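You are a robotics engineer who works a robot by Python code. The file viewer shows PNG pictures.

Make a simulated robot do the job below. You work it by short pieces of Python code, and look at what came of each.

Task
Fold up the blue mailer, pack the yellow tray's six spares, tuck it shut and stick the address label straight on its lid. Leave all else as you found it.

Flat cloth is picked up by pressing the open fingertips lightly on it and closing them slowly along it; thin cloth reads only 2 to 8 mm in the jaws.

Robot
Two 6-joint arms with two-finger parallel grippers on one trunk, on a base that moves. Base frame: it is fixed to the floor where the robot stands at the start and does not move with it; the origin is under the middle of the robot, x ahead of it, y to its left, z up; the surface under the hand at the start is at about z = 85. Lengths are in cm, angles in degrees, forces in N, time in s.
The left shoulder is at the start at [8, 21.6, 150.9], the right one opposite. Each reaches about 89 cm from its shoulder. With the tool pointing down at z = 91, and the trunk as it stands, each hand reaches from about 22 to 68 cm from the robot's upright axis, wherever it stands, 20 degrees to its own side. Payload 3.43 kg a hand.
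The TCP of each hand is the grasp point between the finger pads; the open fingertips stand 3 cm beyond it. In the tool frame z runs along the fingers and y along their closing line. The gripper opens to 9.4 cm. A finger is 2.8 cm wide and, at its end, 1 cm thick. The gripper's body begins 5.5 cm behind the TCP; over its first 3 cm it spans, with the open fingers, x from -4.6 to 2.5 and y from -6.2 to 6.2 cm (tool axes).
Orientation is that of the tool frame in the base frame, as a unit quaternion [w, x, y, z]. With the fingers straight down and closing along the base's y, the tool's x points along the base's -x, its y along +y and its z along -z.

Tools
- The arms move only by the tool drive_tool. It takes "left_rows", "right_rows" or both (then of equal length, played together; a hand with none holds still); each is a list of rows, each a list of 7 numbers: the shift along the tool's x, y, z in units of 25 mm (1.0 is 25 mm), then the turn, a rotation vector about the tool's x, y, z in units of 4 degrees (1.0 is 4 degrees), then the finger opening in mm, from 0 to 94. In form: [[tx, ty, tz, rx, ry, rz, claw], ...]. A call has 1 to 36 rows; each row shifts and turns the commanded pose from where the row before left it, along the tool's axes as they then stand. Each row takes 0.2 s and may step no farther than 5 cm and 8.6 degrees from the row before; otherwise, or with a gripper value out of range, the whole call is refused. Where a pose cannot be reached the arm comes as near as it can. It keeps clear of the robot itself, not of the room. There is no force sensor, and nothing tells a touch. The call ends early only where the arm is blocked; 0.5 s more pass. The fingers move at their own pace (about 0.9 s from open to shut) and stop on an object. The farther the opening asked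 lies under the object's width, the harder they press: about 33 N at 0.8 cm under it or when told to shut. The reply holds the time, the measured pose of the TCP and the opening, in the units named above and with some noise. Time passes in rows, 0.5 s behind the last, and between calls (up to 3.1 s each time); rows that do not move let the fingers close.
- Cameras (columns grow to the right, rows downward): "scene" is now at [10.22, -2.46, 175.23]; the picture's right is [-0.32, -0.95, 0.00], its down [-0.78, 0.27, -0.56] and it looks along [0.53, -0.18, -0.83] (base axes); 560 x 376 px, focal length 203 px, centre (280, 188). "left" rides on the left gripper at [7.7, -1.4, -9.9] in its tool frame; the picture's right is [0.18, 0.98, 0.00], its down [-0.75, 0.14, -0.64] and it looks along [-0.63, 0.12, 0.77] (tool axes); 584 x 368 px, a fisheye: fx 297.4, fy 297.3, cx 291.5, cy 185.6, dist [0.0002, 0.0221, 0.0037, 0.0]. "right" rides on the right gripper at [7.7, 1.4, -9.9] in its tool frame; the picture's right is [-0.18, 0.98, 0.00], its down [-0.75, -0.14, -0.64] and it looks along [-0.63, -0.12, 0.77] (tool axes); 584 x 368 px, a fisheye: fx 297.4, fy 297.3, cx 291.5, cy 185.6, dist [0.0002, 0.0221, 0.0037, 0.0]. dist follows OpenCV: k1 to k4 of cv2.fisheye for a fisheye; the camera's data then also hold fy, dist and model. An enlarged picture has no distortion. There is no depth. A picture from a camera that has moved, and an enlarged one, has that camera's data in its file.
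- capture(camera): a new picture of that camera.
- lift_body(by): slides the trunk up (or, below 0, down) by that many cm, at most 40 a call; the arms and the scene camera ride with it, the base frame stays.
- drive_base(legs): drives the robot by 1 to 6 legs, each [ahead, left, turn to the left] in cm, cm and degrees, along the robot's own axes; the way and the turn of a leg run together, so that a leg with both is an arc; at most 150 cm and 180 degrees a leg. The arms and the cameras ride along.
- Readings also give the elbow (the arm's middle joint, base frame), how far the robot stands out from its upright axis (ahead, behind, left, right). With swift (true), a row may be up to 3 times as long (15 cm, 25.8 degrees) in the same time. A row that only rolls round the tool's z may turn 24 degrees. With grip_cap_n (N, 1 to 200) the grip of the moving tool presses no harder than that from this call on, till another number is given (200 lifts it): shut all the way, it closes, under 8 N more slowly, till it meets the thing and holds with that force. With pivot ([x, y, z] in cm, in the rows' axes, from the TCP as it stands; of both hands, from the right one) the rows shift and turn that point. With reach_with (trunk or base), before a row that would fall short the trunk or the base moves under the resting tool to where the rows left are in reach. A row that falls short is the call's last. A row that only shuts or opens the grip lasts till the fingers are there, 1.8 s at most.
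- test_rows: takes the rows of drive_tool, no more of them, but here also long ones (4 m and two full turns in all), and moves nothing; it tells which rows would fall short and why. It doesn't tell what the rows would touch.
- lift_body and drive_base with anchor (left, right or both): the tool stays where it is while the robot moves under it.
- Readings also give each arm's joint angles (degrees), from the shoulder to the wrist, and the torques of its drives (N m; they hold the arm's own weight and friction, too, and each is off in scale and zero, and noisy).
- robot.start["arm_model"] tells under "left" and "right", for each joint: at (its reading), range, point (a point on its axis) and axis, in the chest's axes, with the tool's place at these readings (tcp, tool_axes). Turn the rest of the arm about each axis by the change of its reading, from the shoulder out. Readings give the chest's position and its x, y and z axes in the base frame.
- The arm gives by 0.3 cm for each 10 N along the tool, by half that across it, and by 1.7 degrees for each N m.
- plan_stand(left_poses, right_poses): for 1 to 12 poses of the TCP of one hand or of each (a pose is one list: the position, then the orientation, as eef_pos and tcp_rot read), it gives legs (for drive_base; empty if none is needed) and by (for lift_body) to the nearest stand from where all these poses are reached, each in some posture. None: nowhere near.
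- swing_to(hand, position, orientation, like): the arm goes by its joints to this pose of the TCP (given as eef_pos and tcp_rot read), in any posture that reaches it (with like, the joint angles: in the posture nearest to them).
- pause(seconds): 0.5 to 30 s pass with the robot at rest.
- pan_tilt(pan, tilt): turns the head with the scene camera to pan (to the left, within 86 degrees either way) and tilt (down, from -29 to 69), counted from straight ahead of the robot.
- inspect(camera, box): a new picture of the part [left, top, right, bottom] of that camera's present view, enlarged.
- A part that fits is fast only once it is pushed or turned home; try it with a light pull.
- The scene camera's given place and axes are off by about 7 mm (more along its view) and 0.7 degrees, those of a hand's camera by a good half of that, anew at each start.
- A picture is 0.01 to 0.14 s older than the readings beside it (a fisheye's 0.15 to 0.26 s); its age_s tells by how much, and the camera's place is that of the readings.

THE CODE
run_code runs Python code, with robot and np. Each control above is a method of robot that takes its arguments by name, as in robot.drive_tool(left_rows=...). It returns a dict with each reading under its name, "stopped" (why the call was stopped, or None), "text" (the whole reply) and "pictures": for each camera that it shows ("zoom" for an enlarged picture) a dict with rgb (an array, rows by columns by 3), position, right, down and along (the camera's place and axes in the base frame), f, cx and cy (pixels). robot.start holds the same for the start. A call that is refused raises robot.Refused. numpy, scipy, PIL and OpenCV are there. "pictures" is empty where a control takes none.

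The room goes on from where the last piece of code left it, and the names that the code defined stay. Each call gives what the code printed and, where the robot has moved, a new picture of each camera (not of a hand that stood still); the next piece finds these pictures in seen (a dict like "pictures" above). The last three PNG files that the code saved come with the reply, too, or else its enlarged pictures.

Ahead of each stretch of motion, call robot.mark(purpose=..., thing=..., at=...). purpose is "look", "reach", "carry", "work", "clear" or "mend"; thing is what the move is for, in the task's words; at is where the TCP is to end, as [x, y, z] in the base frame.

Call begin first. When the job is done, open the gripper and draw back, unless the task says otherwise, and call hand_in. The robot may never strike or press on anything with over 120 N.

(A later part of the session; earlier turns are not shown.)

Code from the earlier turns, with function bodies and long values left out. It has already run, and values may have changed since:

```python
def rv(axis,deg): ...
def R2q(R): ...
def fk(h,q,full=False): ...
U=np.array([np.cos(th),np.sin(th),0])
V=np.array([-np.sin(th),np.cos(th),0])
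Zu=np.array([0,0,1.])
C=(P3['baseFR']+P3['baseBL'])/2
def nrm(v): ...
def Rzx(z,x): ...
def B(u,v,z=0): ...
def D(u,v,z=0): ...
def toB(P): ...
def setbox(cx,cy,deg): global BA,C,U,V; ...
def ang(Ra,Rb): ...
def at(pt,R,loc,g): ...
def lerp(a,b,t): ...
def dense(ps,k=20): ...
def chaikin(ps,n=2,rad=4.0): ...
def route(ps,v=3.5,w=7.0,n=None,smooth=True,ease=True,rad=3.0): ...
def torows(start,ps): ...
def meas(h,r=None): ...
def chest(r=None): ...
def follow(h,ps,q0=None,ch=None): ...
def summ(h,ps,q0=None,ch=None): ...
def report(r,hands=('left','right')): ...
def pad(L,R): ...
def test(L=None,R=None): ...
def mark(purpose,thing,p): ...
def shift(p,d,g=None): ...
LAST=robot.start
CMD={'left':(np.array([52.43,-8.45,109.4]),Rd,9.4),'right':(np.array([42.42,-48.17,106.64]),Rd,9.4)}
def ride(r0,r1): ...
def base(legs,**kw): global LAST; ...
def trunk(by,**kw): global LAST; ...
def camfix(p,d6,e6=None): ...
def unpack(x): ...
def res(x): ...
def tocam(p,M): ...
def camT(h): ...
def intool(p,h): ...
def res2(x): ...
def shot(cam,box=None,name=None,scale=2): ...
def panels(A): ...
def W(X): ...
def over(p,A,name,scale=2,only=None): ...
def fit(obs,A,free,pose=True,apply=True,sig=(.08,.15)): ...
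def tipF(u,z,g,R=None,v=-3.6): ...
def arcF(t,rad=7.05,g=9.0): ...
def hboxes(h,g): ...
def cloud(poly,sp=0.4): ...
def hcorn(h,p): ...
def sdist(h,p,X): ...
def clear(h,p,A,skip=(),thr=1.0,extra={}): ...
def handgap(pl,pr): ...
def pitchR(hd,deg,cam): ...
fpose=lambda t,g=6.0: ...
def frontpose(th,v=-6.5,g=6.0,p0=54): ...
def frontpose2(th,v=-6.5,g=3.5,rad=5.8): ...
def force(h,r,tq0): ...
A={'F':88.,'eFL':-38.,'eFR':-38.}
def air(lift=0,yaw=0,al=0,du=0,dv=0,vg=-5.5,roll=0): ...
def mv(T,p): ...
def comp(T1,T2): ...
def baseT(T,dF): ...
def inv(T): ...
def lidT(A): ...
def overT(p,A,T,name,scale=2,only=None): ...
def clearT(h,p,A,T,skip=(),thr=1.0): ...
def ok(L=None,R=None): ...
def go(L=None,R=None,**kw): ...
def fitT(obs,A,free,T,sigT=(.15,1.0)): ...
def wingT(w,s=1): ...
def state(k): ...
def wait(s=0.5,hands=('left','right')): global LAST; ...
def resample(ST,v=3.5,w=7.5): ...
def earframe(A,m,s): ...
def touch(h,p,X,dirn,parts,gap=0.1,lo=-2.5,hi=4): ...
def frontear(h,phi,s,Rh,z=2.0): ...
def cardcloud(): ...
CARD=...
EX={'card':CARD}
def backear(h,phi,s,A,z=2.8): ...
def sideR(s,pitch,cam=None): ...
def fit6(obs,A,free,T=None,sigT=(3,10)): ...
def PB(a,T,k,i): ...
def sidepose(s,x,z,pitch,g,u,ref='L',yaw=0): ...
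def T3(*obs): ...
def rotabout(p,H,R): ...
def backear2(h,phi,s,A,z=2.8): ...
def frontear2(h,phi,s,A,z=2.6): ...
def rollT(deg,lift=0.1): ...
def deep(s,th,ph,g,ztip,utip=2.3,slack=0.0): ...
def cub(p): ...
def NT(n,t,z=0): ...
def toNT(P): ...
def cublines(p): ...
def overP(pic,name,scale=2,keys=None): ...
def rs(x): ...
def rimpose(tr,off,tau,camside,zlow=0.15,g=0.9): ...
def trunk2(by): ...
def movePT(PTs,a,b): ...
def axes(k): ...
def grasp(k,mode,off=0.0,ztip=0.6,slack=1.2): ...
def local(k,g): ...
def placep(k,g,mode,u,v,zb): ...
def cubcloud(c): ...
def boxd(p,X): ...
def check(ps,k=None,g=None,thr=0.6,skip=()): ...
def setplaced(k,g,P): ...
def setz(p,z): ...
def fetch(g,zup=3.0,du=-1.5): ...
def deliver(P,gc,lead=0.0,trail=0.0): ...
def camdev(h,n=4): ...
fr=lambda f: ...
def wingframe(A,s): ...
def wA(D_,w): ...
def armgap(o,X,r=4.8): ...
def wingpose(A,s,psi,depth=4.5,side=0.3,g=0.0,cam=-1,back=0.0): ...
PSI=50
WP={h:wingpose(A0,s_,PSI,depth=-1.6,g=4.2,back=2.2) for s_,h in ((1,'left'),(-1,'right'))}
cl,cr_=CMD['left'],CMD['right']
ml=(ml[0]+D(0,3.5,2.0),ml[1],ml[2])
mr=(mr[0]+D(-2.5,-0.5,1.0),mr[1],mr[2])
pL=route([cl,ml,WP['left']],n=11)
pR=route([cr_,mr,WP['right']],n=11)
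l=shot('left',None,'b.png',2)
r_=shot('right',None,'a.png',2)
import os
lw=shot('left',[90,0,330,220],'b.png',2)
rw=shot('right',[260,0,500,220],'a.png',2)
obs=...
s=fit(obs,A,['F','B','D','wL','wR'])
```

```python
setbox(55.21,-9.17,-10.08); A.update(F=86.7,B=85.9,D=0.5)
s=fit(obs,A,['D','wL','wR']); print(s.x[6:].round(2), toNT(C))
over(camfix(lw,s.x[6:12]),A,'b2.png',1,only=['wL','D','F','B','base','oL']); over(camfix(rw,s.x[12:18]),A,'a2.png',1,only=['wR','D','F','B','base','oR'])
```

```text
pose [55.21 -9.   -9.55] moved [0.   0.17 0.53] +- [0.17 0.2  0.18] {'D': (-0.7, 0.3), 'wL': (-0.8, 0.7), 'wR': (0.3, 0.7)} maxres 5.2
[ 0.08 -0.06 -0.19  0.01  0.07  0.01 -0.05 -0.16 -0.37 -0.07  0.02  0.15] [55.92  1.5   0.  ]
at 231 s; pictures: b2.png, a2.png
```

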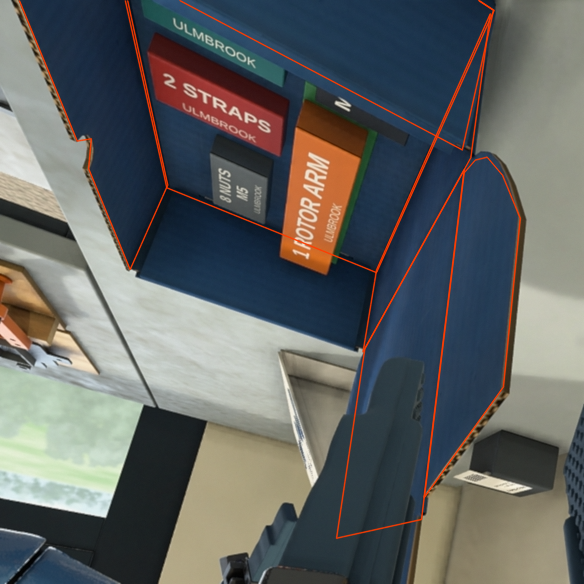

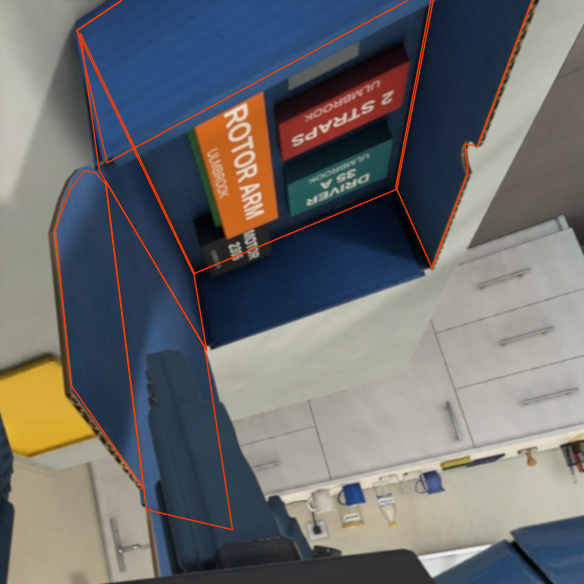

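```python
def WG(a,**k): return [shift(wingpose(a,s_,PSI,**k),0.15*Zu) for s_ in (1,-1)]
A0=wA(0.5,15)
Pin=WG(A0,depth=4.4,g=3.2,back=1.55); Pg=WG(A0,depth=4.5,g=0.7); Pc=WG(A0,depth=4.5,g=0.0)
ps=[route([CMD[h],Pin[i],Pg[i]],n=7,rad=0.6)+[Pc[i]] for i,h in enumerate(('left','right'))]
for i,h in enumerate(('left','right')): summ(h,ps[i]); print([clear(h,a,A,thr=0.7,extra=EX) for a in ps[i][:6]])
mark('reach','lid wings of the mailer',Pc[0][0])
go(ps[0],ps[1],grip_cap_n=16)
l=shot('left',None,'b.png',2); over(l,A0,'b2.png',2,only=['wL','D','T','oL','B','sL'])
r_=shot('right',None,'a.png',2); over(r_,A0,'a2.png',2,only=['wR','D','T','oR','B','sR'])
os.remove('a.png'); os.remove('b.png')
```

```text
left 8 rows err 0.01 margin 7@0 dq 2 elbowz 116 wristz 121 minJ6 102 q@ [  17.   19.   92.   41. -108.  -73.] qend [  13.   15.   90.   40. -102.  -75.]
[[], [], [], [], ['wL/f+u 0.08'], ['wL/f+u -0.60']]
right 8 rows err 0.01 margin 9@0 dq 2 elbowz 116 wristz 121 minJ6 100 q@ [  13.   19.   92.   41. -106.  -71.] qend [   8.   16.   88.   40. -101.  -74.]
[[], [], [], [], ['wR/f-u 0.27'], ['wR/f-u -0.70']]
left B [ 7.99 17.12 19.81] dev [-0.14 -0.05  0.13] rot 0.4 open 0.65 tq [-0.65 13.26  7.63  0.3   0.37  0.29]
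right B [  7.8  -17.03  19.59] dev [-0.33  0.14 -0.09] rot 0.6 open 0.68 tq [ 1.42 13.33  7.55  0.04  0.47  0.1 ]
Traceback (most recent call last):
  File "code150", line 10, in <module>
    os.remove('a.png'); os.remove('b.png')
    ~~~~~~~~~^^^^^^^^^
FileNotFoundError: [Errno 2] No such file or directory: 'a.png'
at 234 s; pictures: scene, right, left, b2.png, a2.png
```

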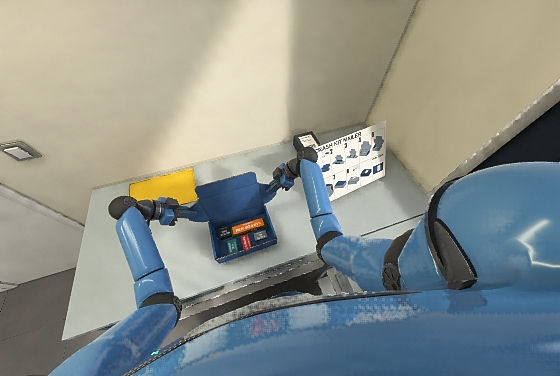

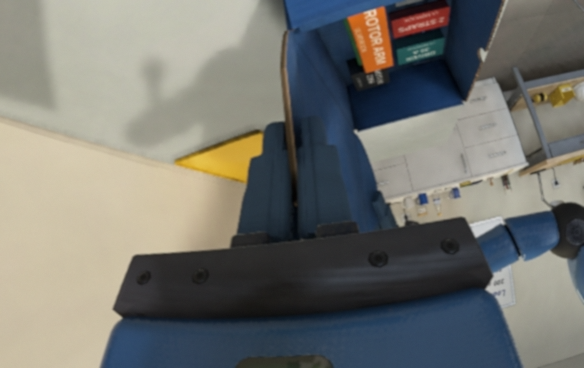

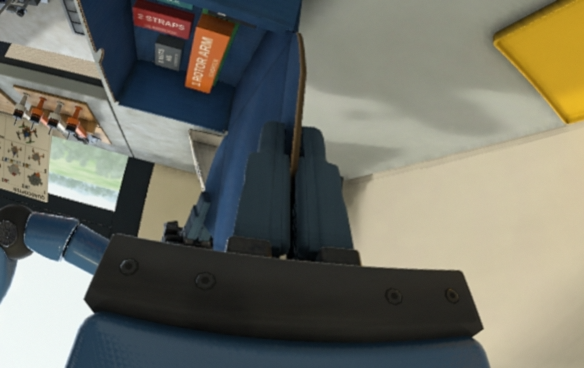

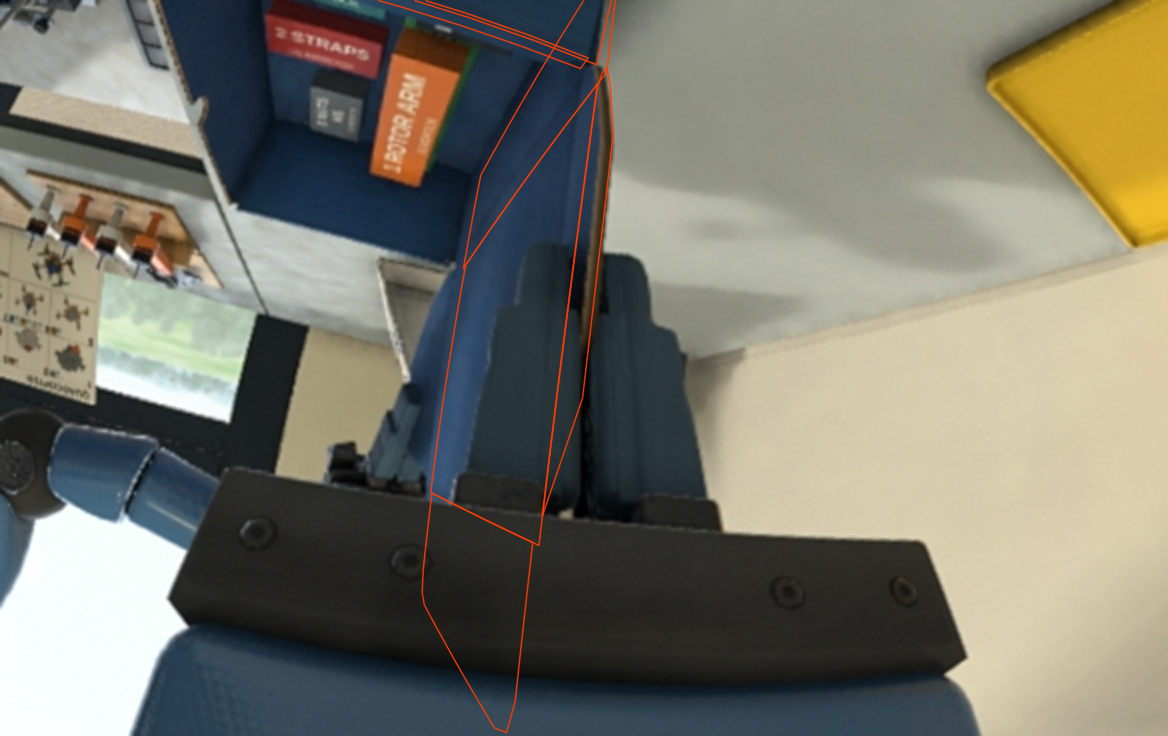

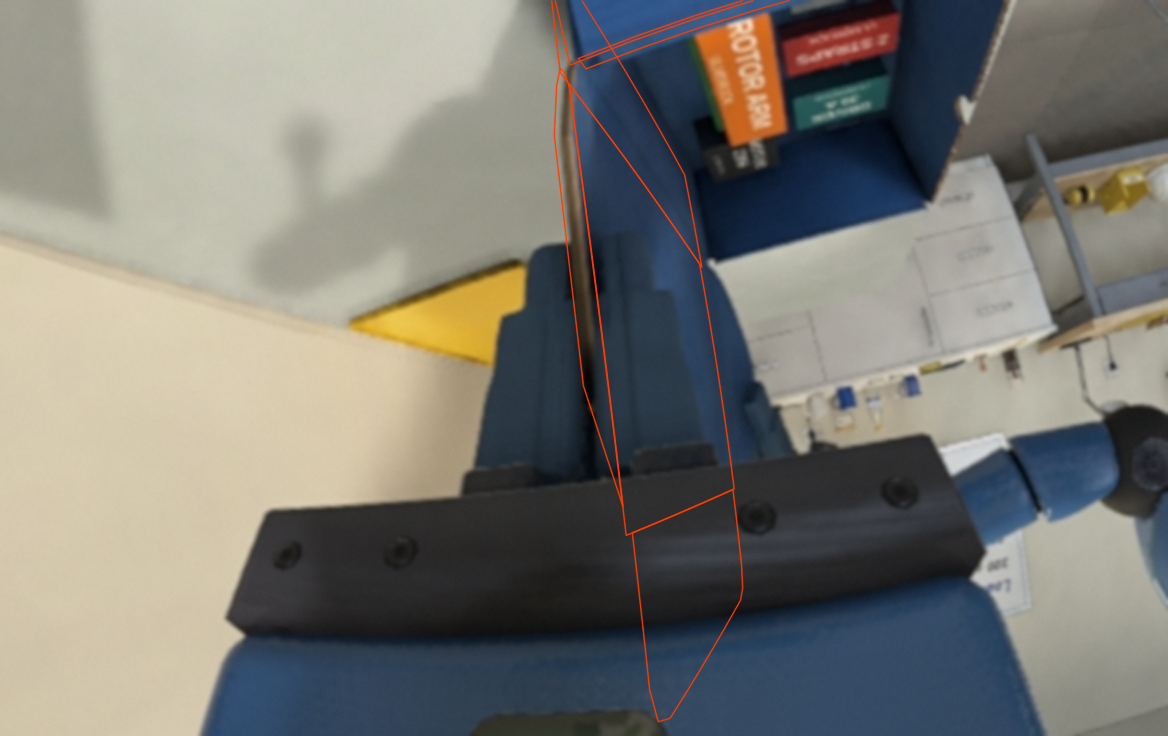

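```python
def ease(n): 
    wt=np.ones(n); wt[0]=wt[-1]=0.4; wt[1]=wt[-2]=0.8; return np.cumsum(wt)/wt.sum()
seq=[wA(0.5+5.5*f,15+79*f) for f in ease(14)]
ps=list(zip(*[WG(a) for a in seq])); ps=[list(x) for x in ps]
seq2=[wA(6+40*f,94) for f in ease(10)]
ps2=[list(x) for x in zip(*[WG(a) for a in seq2])]
for i,h in enumerate(('left','right')): summ(h,ps[i]+ps2[i])
print(min(handgap(a,b) for a,b in zip(ps[0]+ps2[0],ps[1]+ps2[1])))
wd=WG(seq2[-1],depth=-0.8,g=2)
test(ps[0]+ps2[0]+[wd[0]],ps[1]+ps2[1]+[wd[1]])
```

```text
left 24 rows err 0.01 margin 14@0 dq 16 elbowz 113 wristz 101 minJ6 35 q@ [  13.   14.   92.   40. -101.  -73.] qend [ -34.  -23.   93. -102.  -38.  114.]
right 24 rows err 0.01 margin 16@0 dq 15 elbowz 113 wristz 101 minJ6 37 q@ [  8.  15.  90.  40. -99. -72.] qend [ -38.  -20.   92. -100.  -40.  112.]
10.781915629702333
every row is in reach
at 234 s; pictures: scene
```

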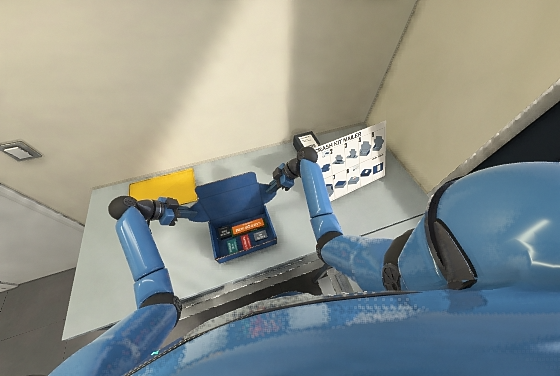

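```python
mark('work','lid wings of the mailer',ps[0][-1][0])
go(ps[0],ps[1])
A1=seq[-1]
l=shot('left',None,'b.png',2); over(l,A1,'b2.png',2,only=['wL','wR','D','B','sL','iL'])
r_=shot('right',None,'a.png',2); over(r_,A1,'a2.png',2,only=['wR','wL','D','B','sR','iR'])
z=shot('scene',[170,160,300,290],'c.png',2)
```

```text
left B [ 2.7  11.36 19.65] dev [-0.17 -0.01  0.23] rot 0.5 open 0.67 tq [-2.37  5.48  7.24 -0.03  0.43  0.22]
right B [  2.7  -11.38  19.42] dev [-0.17 -0.01 -0.  ] rot 0.4 open 0.69 tq [0.08 5.75 7.3  0.03 0.7  0.05]
at 237 s; pictures: scene, right, left, b2.png, a2.png, c.png
```

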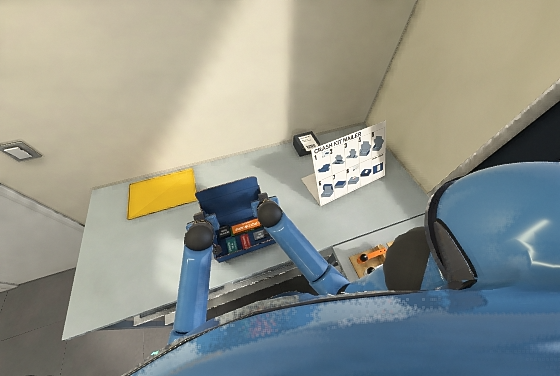

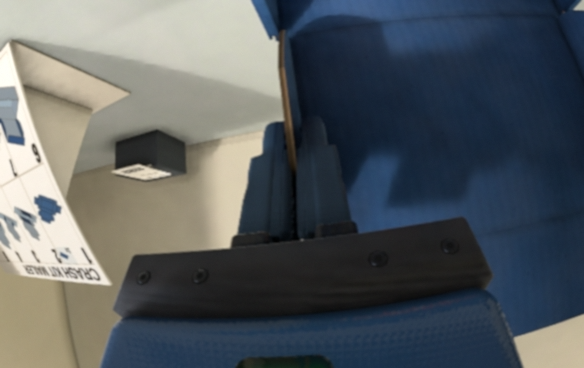

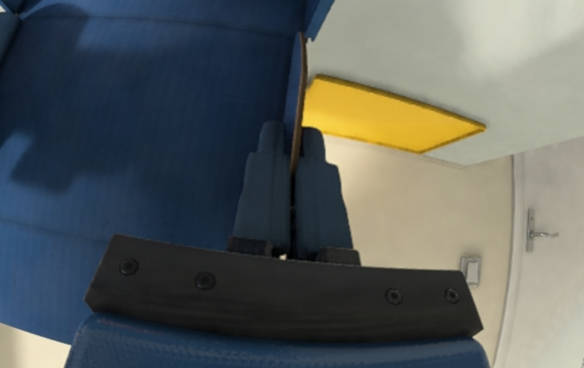

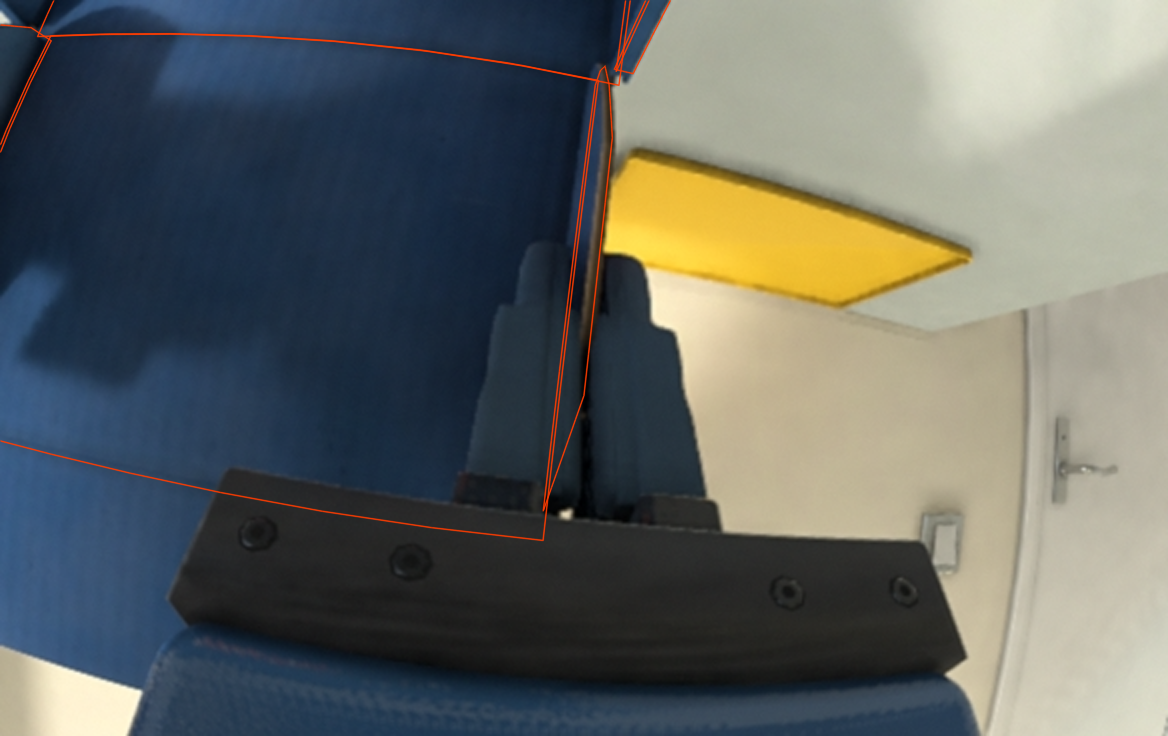

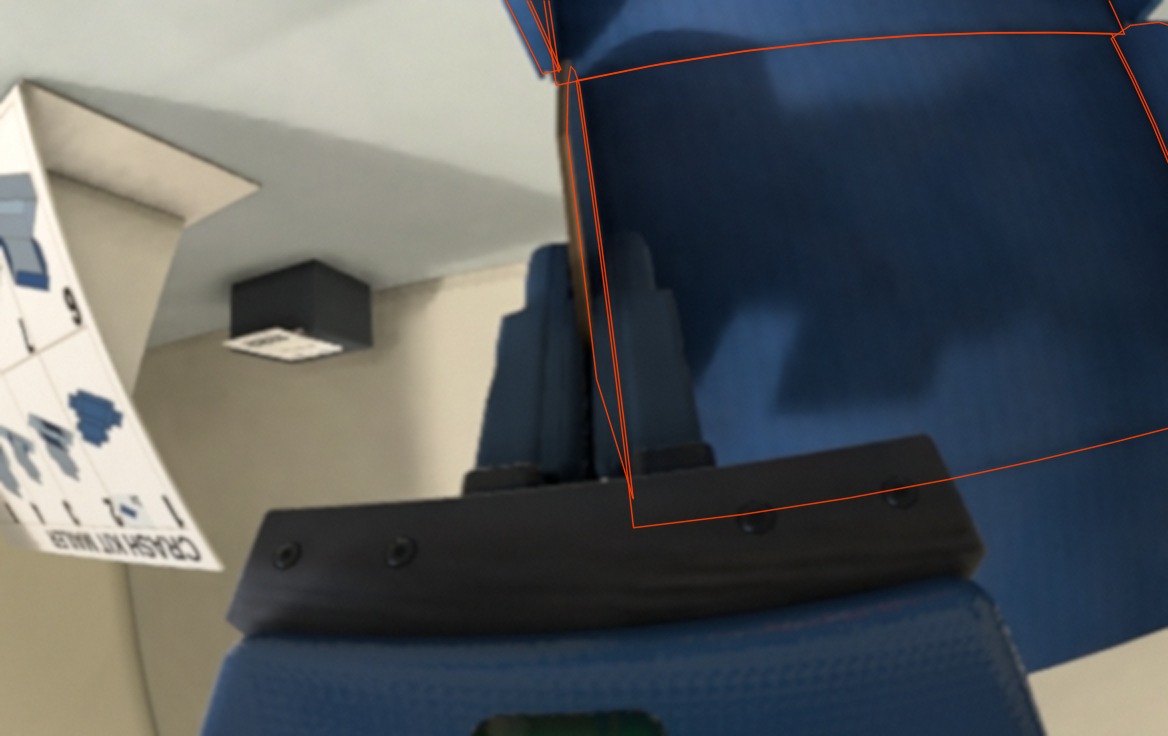

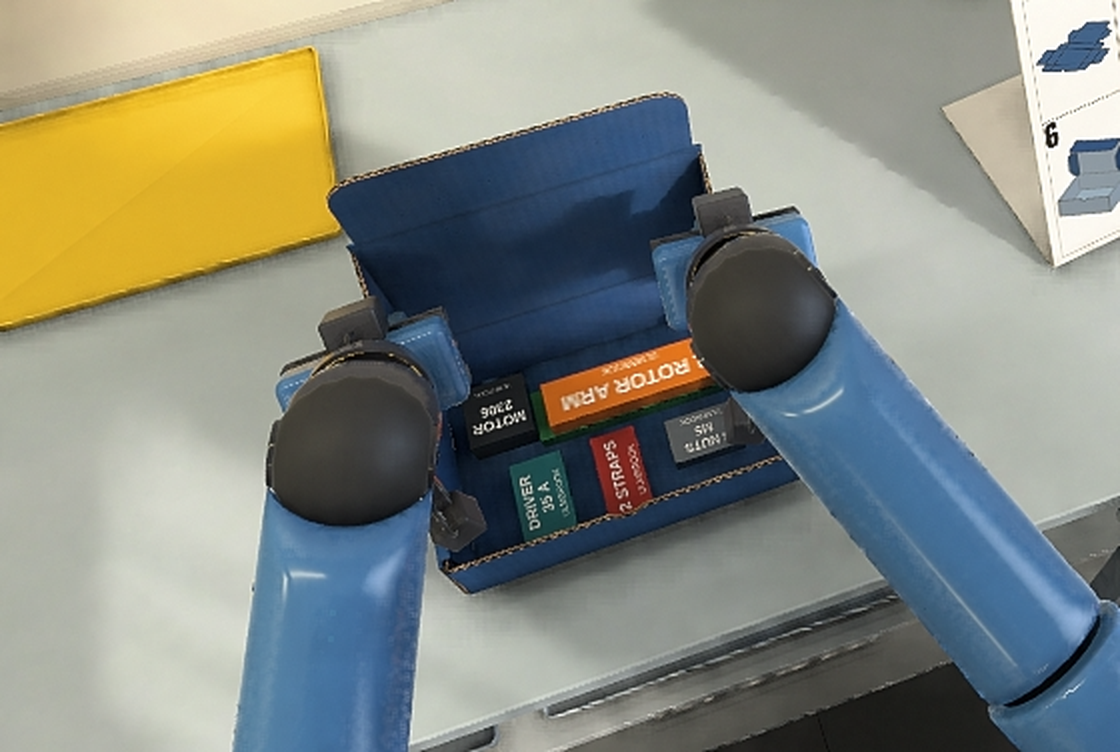

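```python
DR_best=shot('right',[100,115,200,195],'c.png',2); DR_card=shot('right',[0,20,200,300],'d.png',2)
W_={}
for i,h in enumerate(('left','right')):
    for a,p in zip(seq2,ps2[i]):
        for s_ in clear(h,p,a,skip=('wL','wR'),thr=2.5):
            n,d=s_.split(); W_[h[0]+n]=min(W_.get(h[0]+n,9),float(d))
print(W_)
if min(W_.values())>1.2:
    mark('work','lid of the mailer',ps2[0][-1][0])
    go(ps2[0],ps2[1])
    A2=seq2[-1]
    l=shot('left',None,'b.png',2); over(l,A2,'b2.png',2,only=['wL','wR','D','B','F','sL','iL'])
```

```text
{'lD/f-': 2.35, 'rD/f+': 2.36}
left B [-3.24 11.41 13.  ] dev [-0.18  0.04  0.09] rot 0.3 open 0.67 tq [-2.61  3.1   6.98 -0.33 -0.27  0.15]
right B [ -3.31 -11.43  13.02] dev [-0.26 -0.06  0.11] rot 0.5 open 0.69 tq [-0.82  0.57  5.23  0.15  0.35  0.11]
at 239 s; pictures: scene, right, left, c.png, d.png, b2.png
```

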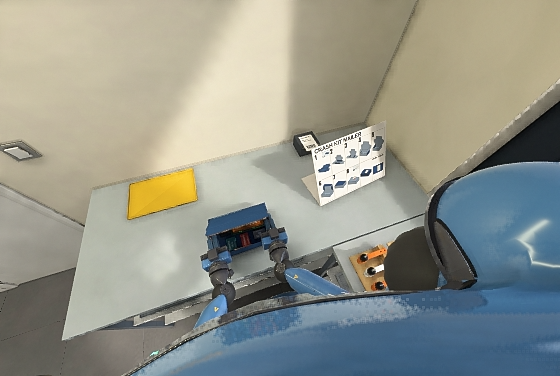

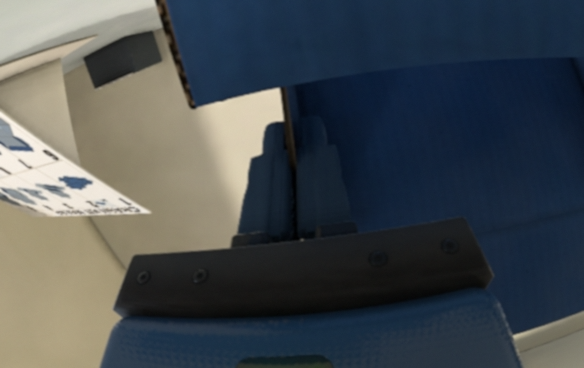

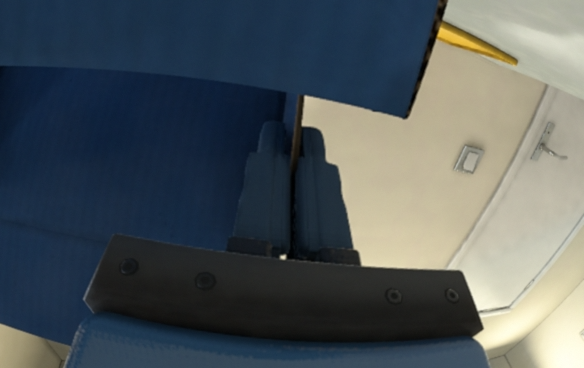

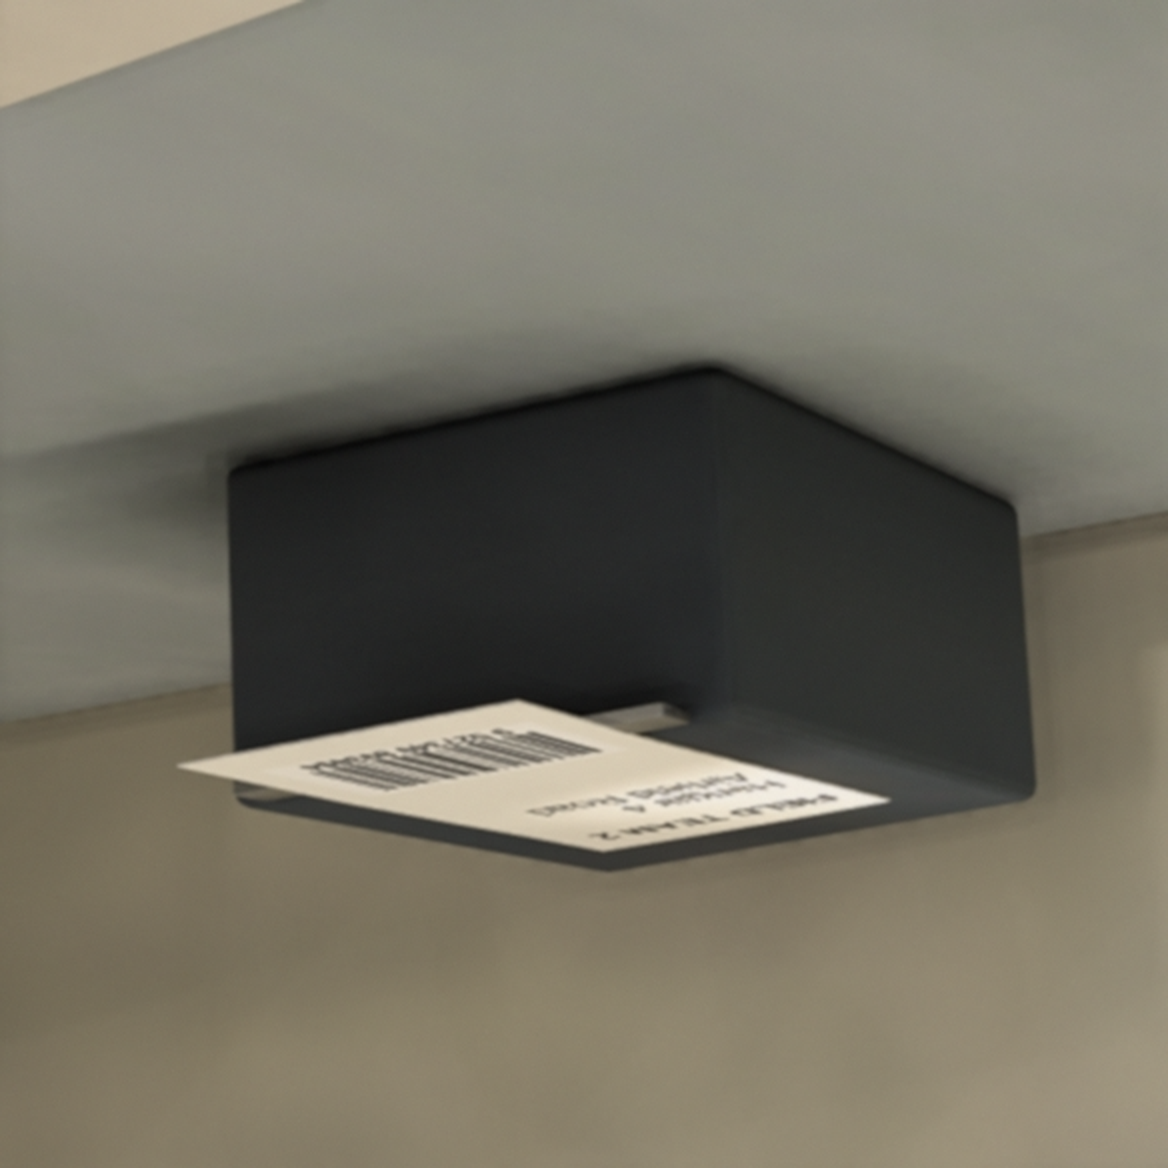

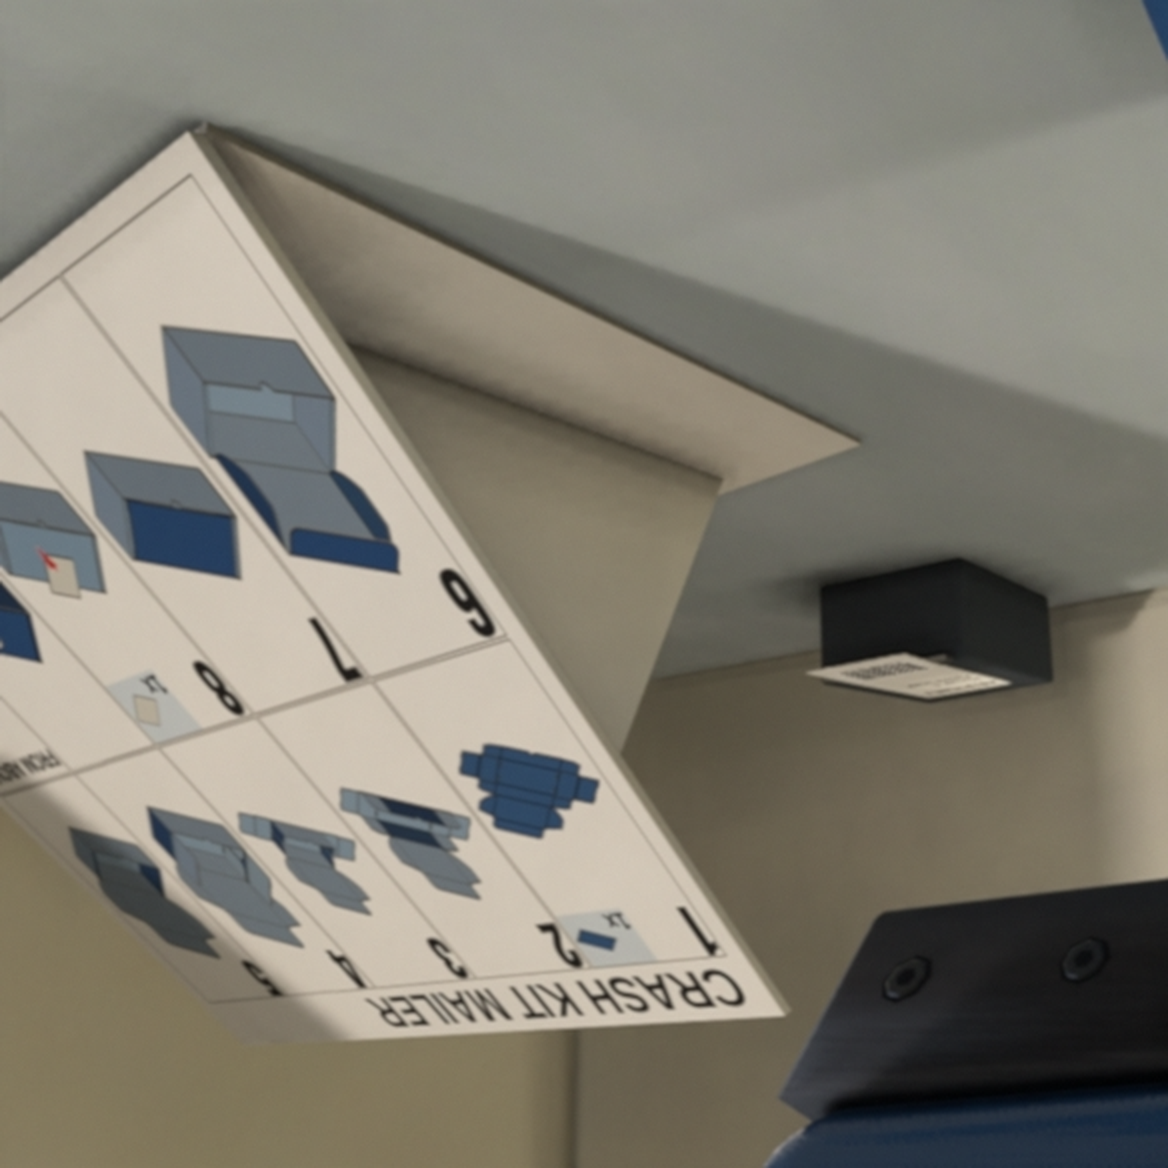

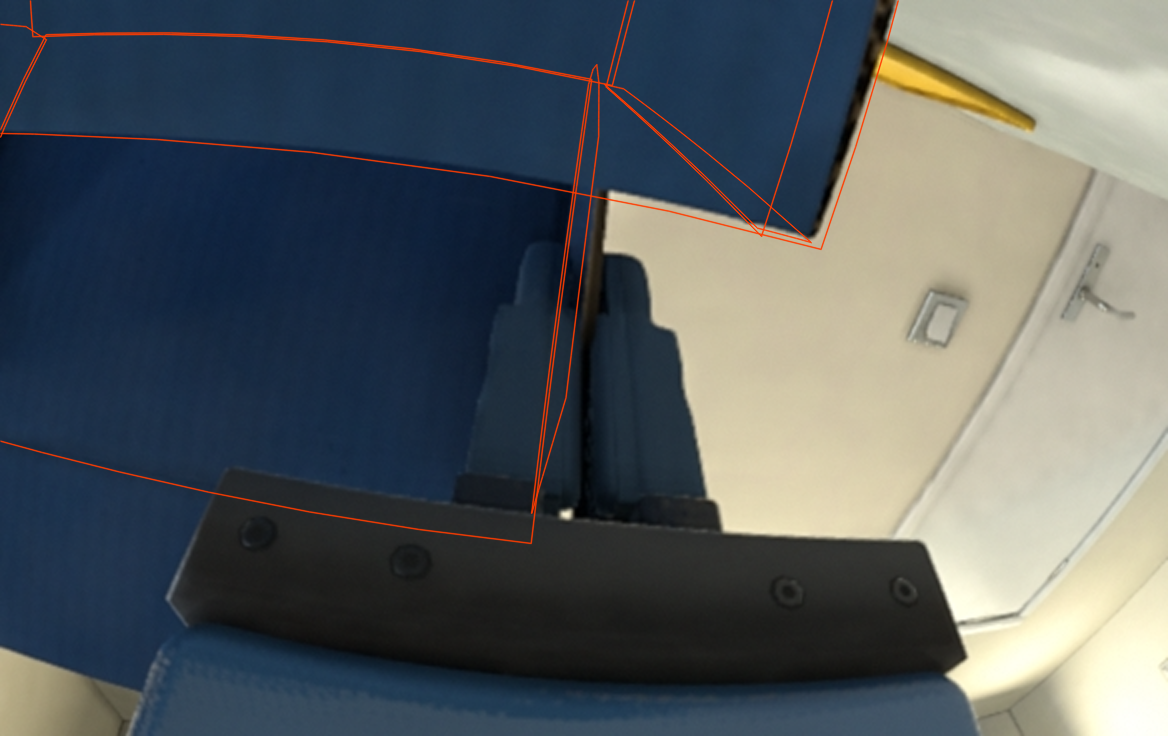

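```python
A.update(A2)
z=shot('scene',[195,190,290,270],'a.png',2); over(z,A,'a2.png',2,only=['D','T','wL','wR','sL','sR','F'])
def tuckframe(A):
    P=W(panels(A)['T']); es=nrm(P[1]-P[0]); en=np.cross(es,V); return (P[0]+P[7])/2-0.08*en+0.15*Zu,es,en
def tuckpose(A,s=1,sc=3.7,vt=9.2,psi=-12,g=0.0,cam=1,off=0.0):
    o,es,en=tuckframe(A); t=np.radians(psi); z=-(s*V*np.cos(t)+es*np.sin(t))
    return at(o+sc*es+s*vt*V+off*en,Rzx(z,cam*es),(0,0,3),g)
def tA(D_,T_): a=dict(A); a.update(D=D_,T=T_,wL=89,wR=89); return a
o,es,en=tuckframe(A); print(toB(o),es@U,es[2],en@U,en[2])
for D_,T_ in ((60,95),(65,95),(68,95),(70,95),(72,97),(75,96)):
    a=tA(D_,T_); o,es,en=tuckframe(a); print(D_,T_,toB(o+7.2*es).round(2))
print(toB(W(panels(A)['F'][1])))
for psi in (0,-10,-15):
    seq=[tA(46+10*f,98*f) for f in np.linspace(0,1,12)]+[tA(d,98) for d in np.linspace(56,73,4)[1:]]
    ps=[tuckpose(seq[0],psi=psi,vt=13.5,g=3)]+[tuckpose(a,psi=psi) for a in seq]
    q=follow('left',[ps[0]]*3,np.array([20,10,0,80,80,-100,30.]))[-1]['q']; print(q.round())
    o_=summ('left',ps,q); print(clear('left',ps[-1],seq[-1],skip=('T',),thr=2))
```

```text
[-1.97 -0.   20.08] -0.6663663412139269 0.7456245028814197 -0.7456245028814198 -0.6663663412139269
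60 95 [-8.07 -0.   10.81]
65 95 [-8.25  0.    9.33]
68 95 [-8.29 -0.    8.43]
70 95 [-8.3   0.    7.83]
72 97 [-8.04 -0.    7.16]
75 96 [-8.09 -0.    6.31]
[ -8.65 -12.55   7.69]
[  27.    4.    0.   82.   88. -116.   43.]
left 16 rows err 0.00 margin -1@0 dq 11 elbowz 114 wristz 95 minJ6 108 q@ [  27.    4.   82.   88. -116.   43.] qend [  22.    6.   54.   79. -108. -108.]
['F/f-u 1.34', 'D/f+u 1.76', 'eFL/f+u 0.96', 'wL/f+u 0.18', 'oL/f+u 0.53', 'sL/f+u 0.61', 'iL/f+u 0.53', 'table/cam -0.30']
[  25.    9.    0.   70.   92. -121.   39.]
left 16 rows err 0.00 margin -6@0 dq 11 elbowz 114 wristz 99 minJ6 107 q@ [  25.    9.   70.   92. -121.   39.] qend [  21.    3.   67.   72. -107. -102.]
['F/f- 1.46', 'D/f+u 1.26', 'eFL/f+u 1.48', 'wL/f+u -0.04', 'oL/f+u 1.10', 'sL/f+u 1.09', 'iL/f+u 1.01', 'table/cam 1.84']
[  23.   12.    0.   63.   93. -124.   36.]
left 16 rows err 0.00 margin -9@0 dq 10 elbowz 114 wristz 101 minJ6 106 q@ [  23.   12.   63.   93. -124.   36.] qend [  20.    2.   72.   69. -106.  -99.]
['F/f- 1.50', 'D/f+u 0.99', 'eFL/f+u 1.71', 'wL/f+u -0.20', 'oL/f+u 1.37', 'sL/f+u 1.34', 'iL/f+u 1.26']
at 239 s; pictures: a.png, a2.png
```

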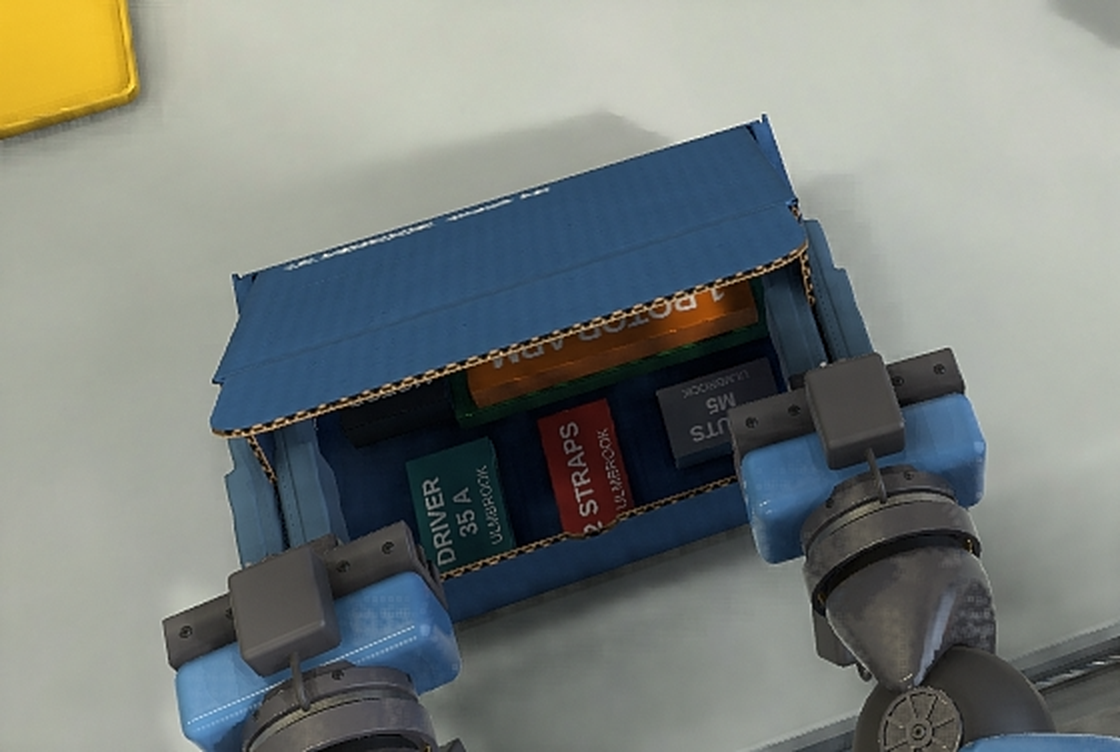

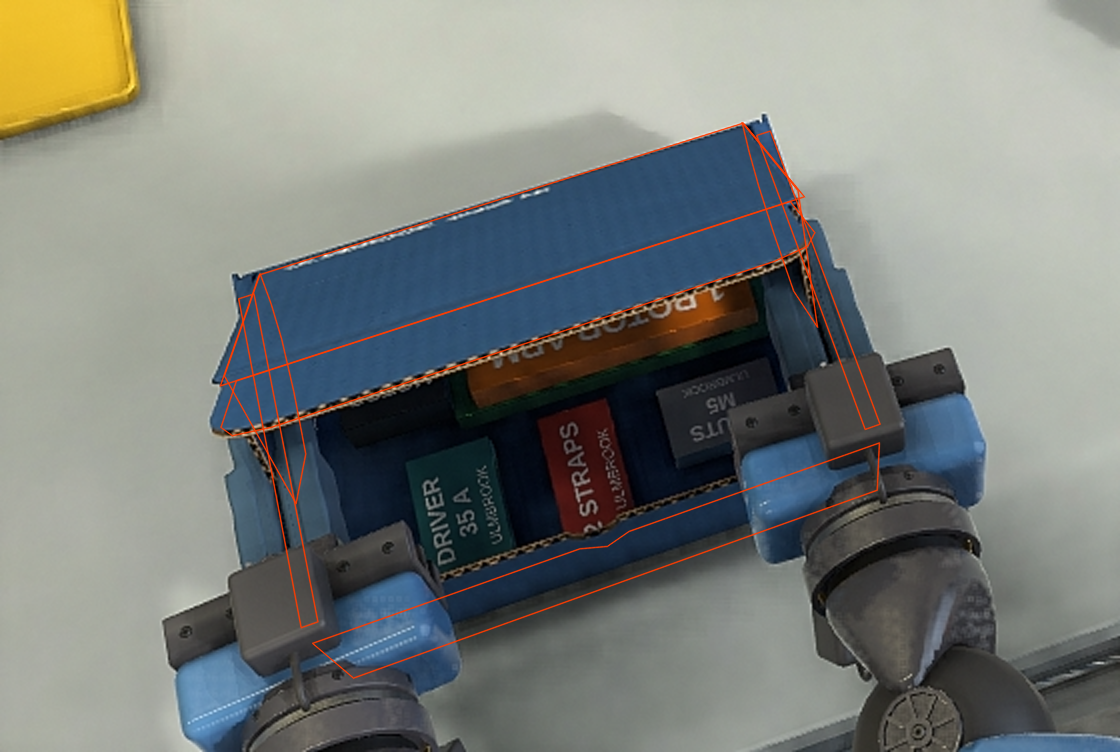

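```python
zs=z; ls=shot('left',[330,0,480,140],'b.png',1); rs_=shot('right',[130,0,280,140],'c.png',1)
Cq=C+0.62*U; setbox(Cq[0],Cq[1],BA); A.update(B=90.4,D=41.5)
over(zs,A,'a2.png',1,only=['D','T','F','B']); over(ls,A,'b2.png',1,only=['F','oL','sL']); over(rs_,A,'c2.png',1,only=['F','oR','sR'])
print(fk('left',np.array(LAST['left_joint angles']),True)[:2])
```

```text
(array([ 43.18,  12.96, -51.75]), array([[-0.13, -0.07,  0.99],
       [-0.05,  1.  ,  0.06],
       [-0.99, -0.04, -0.14]]))
at 239 s; pictures: a2.png, b2.png, c2.png
```

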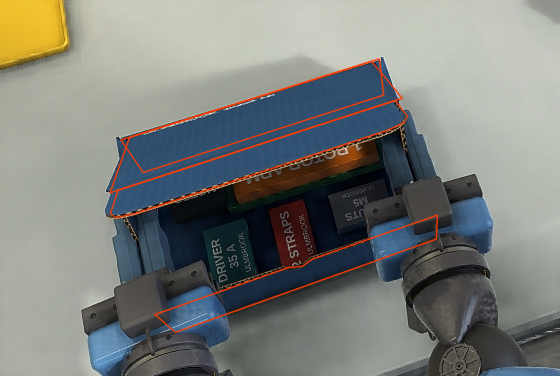

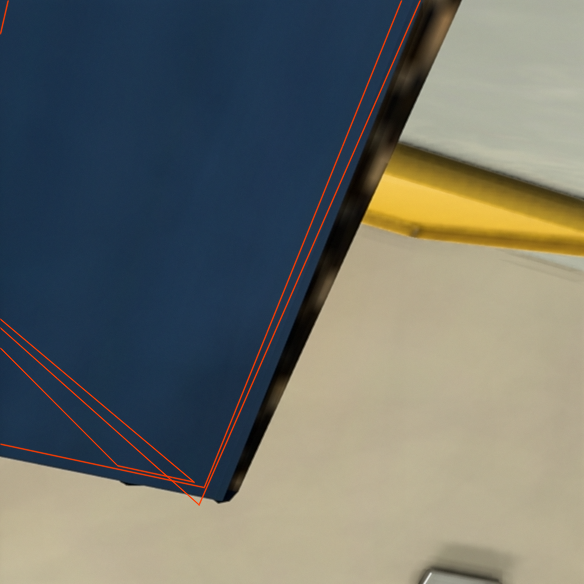

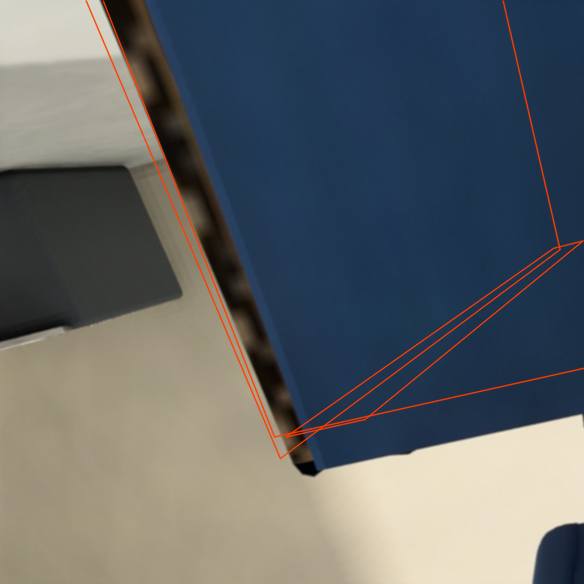

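```python
Cq=C+0.12*V; setbox(Cq[0],Cq[1],BA); A.update(wL=89,wR=89)
def jposes(h,q0,q1,n):
    cp,cr=chest(); o=[]
    for f in np.linspace(0,1,n+1):
        p,R=fk(h,q0+(q1-q0)*f,True)[:2]; o.append((cp+cr@p,cr@R))
    return o
def jvia(h,p0,p1,q0,q1,bump=np.zeros(3),n=8):
    J=jposes(h,q0,q1,n); o=[]
    for i,(p,R) in enumerate(J):
        f=i/n; o.append((p+(p0[0]-J[0][0])*(1-f)+(p1[0]-J[-1][0])*f+bump*np.sin(np.pi*f),R,p0[2]+(p1[2]-p0[2])*f))
    o[0]=p0; o[-1]=p1; return o
def worst(h,ps,a,skip=(),thr=1.5,extra={}):
    w={}
    for i,p in enumerate(ps):
        for s_ in clear(h,p,a,skip=skip,thr=thr,extra=extra):
            n,d=s_.split(); w[n]=min(w.get(n,(9,0)),(float(d),i))
    return w
def steady(z,u=5.3,tilt=20,g=0.0):
    R=rv(U,tilt)@Rzx(-Zu,-U)   # fingers lean in from the right
    sg=1 if R[:,1]@V>0 else -1
    return at(B(u,-12.55,z),R,(0,sg*0.55,3),g)
ST=steady(8.9); print(ST[1][:,2]@V, clear('right',steady(8.1),A,thr=1.5))
cl,cr_=CMD['left'],CMD['right']
ol=(cl[0],cl[1],1.8); or_=(cr_[0],cr_[1],1.8)
wl=shift(ol,-ol[1][:,2]*5.4); wr=shift(or_,-or_[1][:,2]*5.4)
wl2=shift(wl,D(-0.3,6.5,1.0)); wr2=shift(wr,D(-0.3,-6.5,1.0))
ql=follow('left',route([ol,wl,wl2],n=6))[-1]['q']; qr=follow('right',route([or_,wr,wr2],n=6))[-1]['q']
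TP=tuckpose(A,sc=4.3,vt=14.0,psi=12,g=3.0)
qlt=follow('left',[TP]*3,np.array([20,10,0,80,80,-100,30.]))[-1]['q']
STp=shift(ST,D(0,-2.0,2.0)); qrt=follow('right',[STp]*3,np.array([0,10,0,80,20,-90,0.]))[-1]['q']
print(ql.round(),qlt.round(),qr.round(),qrt.round())
jl=jvia('left',wl2,TP,ql,qlt,D(0,4,2)); jr=jvia('right',wr2,STp,qr,qrt,D(0,-3,1))
pL=route([ol,wl]+jl,v=3.5,w=8.2,rad=1.2); pR=route([or_,wr]+jr+[ST],v=3.5,w=8.2,rad=1.2)
summ('left',pL); o=summ('right',pR); print(armgap(o,CARD))
print(worst('left',pL,A)); print(worst('right',pR,A,extra=EX))
print([toB(a[0]).round().tolist() for a in pL]); print([toB(a[0]).round().tolist() for a in pR])
```

```text
0.3420201433256687 ['B/f+ 1.47', 'D/f+ 0.72', 'eBR/f+ 0.66', 'wR/f+ 0.41', 'oR/f+ 0.09', 'sR/f+ 0.14', 'iR/f+ 0.28']
[ -23.  -35.    0.  103. -115.  -29.  125.] [  30.   -2.    0.   96.   82. -111.   48.] [ -30.  -33.    0.  102. -108.  -33.  119.] [  -0.   15.    0.   85.   20. -100.    3.]
left 30 rows err 0.01 margin 4@29 dq 12 elbowz 113 wristz 101 minJ6 31 q@ [  30.   -2.   96.   82. -111.   48.] qend [  30.   -2.   96.   82. -111.   48.]
right 22 rows err 0.01 margin 17@19 dq 11 elbowz 113 wristz 101 minJ6 35 q@ [ -1.  13.  86.  16. -98.   6.] qend [ -3.  15.  82.  20. -96.   4.]
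12.591754393049598
{'wL/f+': (0.26, 0), 'wL/f-': (1.15, 2), 'table/f+': (-0.12, 16)}
{'wR/f-': (0.5, 0), 'wR/f+': (0.42, 21), 'D/f+': (0.46, 21), 'eBR/f+': (1.42, 21), 'oR/f+': (0.85, 21), 'sR/f-': (0.89, 21), 'iR/f+': (1.03, 21)}
[[-5.0, 11.0, 13.0], [-8.0, 11.0, 14.0], [-9.0, 14.0, 14.0], [-9.0, 18.0, 15.0], [-9.0, 21.0, 14.0], [-8.0, 23.0, 14.0], [-8.0, 26.0, 13.0], [-8.0, 28.0, 13.0], [-9.0, 30.0, 12.0], [-9.0, 32.0, 10.0], [-10.0, 33.0, 9.0], [-10.0, 33.0, 8.0], [-11.0, 33.0, 6.0], [-12.0, 33.0, 5.0], [-12.0, 32.0, 4.0], [-12.0, 31.0, 4.0], [-12.0, 30.0, 3.0], [-12.0, 28.0, 3.0], [-12.0, 26.0, 4.0], [-11.0, 24.0, 5.0], [-10.0, 22.0, 6.0], [-9.0, 21.0, 7.0], [-9.0, 19.0, 9.0], [-8.0, 18.0, 11.0], [-7.0, 18.0, 13.0], [-7.0, 17.0, 16.0], [-6.0, 17.0, 18.0], [-6.0, 17.0, 21.0], [-6.0, 17.0, 23.0], [-6.0, 17.0, 24.0]]
[[-5.0, -11.0, 13.0], [-8.0, -12.0, 14.0], [-9.0, -14.0, 14.0], [-9.0, -18.0, 15.0], [-8.0, -20.0, 14.0], [-6.0, -23.0, 14.0], [-5.0, -25.0, 13.0], [-4.0, -27.0, 12.0], [-3.0, -28.0, 11.0], [-2.0, -29.0, 10.0], [-2.0, -29.0, 9.0], [-1.0, -29.0, 8.0], [-1.0, -28.0, 8.0], [0.0, -27.0, 7.0], [1.0, -25.0, 7.0], [2.0, -23.0, 8.0], [2.0, -22.0, 9.0], [3.0, -20.0, 10.0], [4.0, -19.0, 11.0], [5.0, -17.0, 12.0], [5.0, -15.0, 12.0], [5.0, -14.0, 12.0]]
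at 239 s; pictures: none, as the robot has not moved
```

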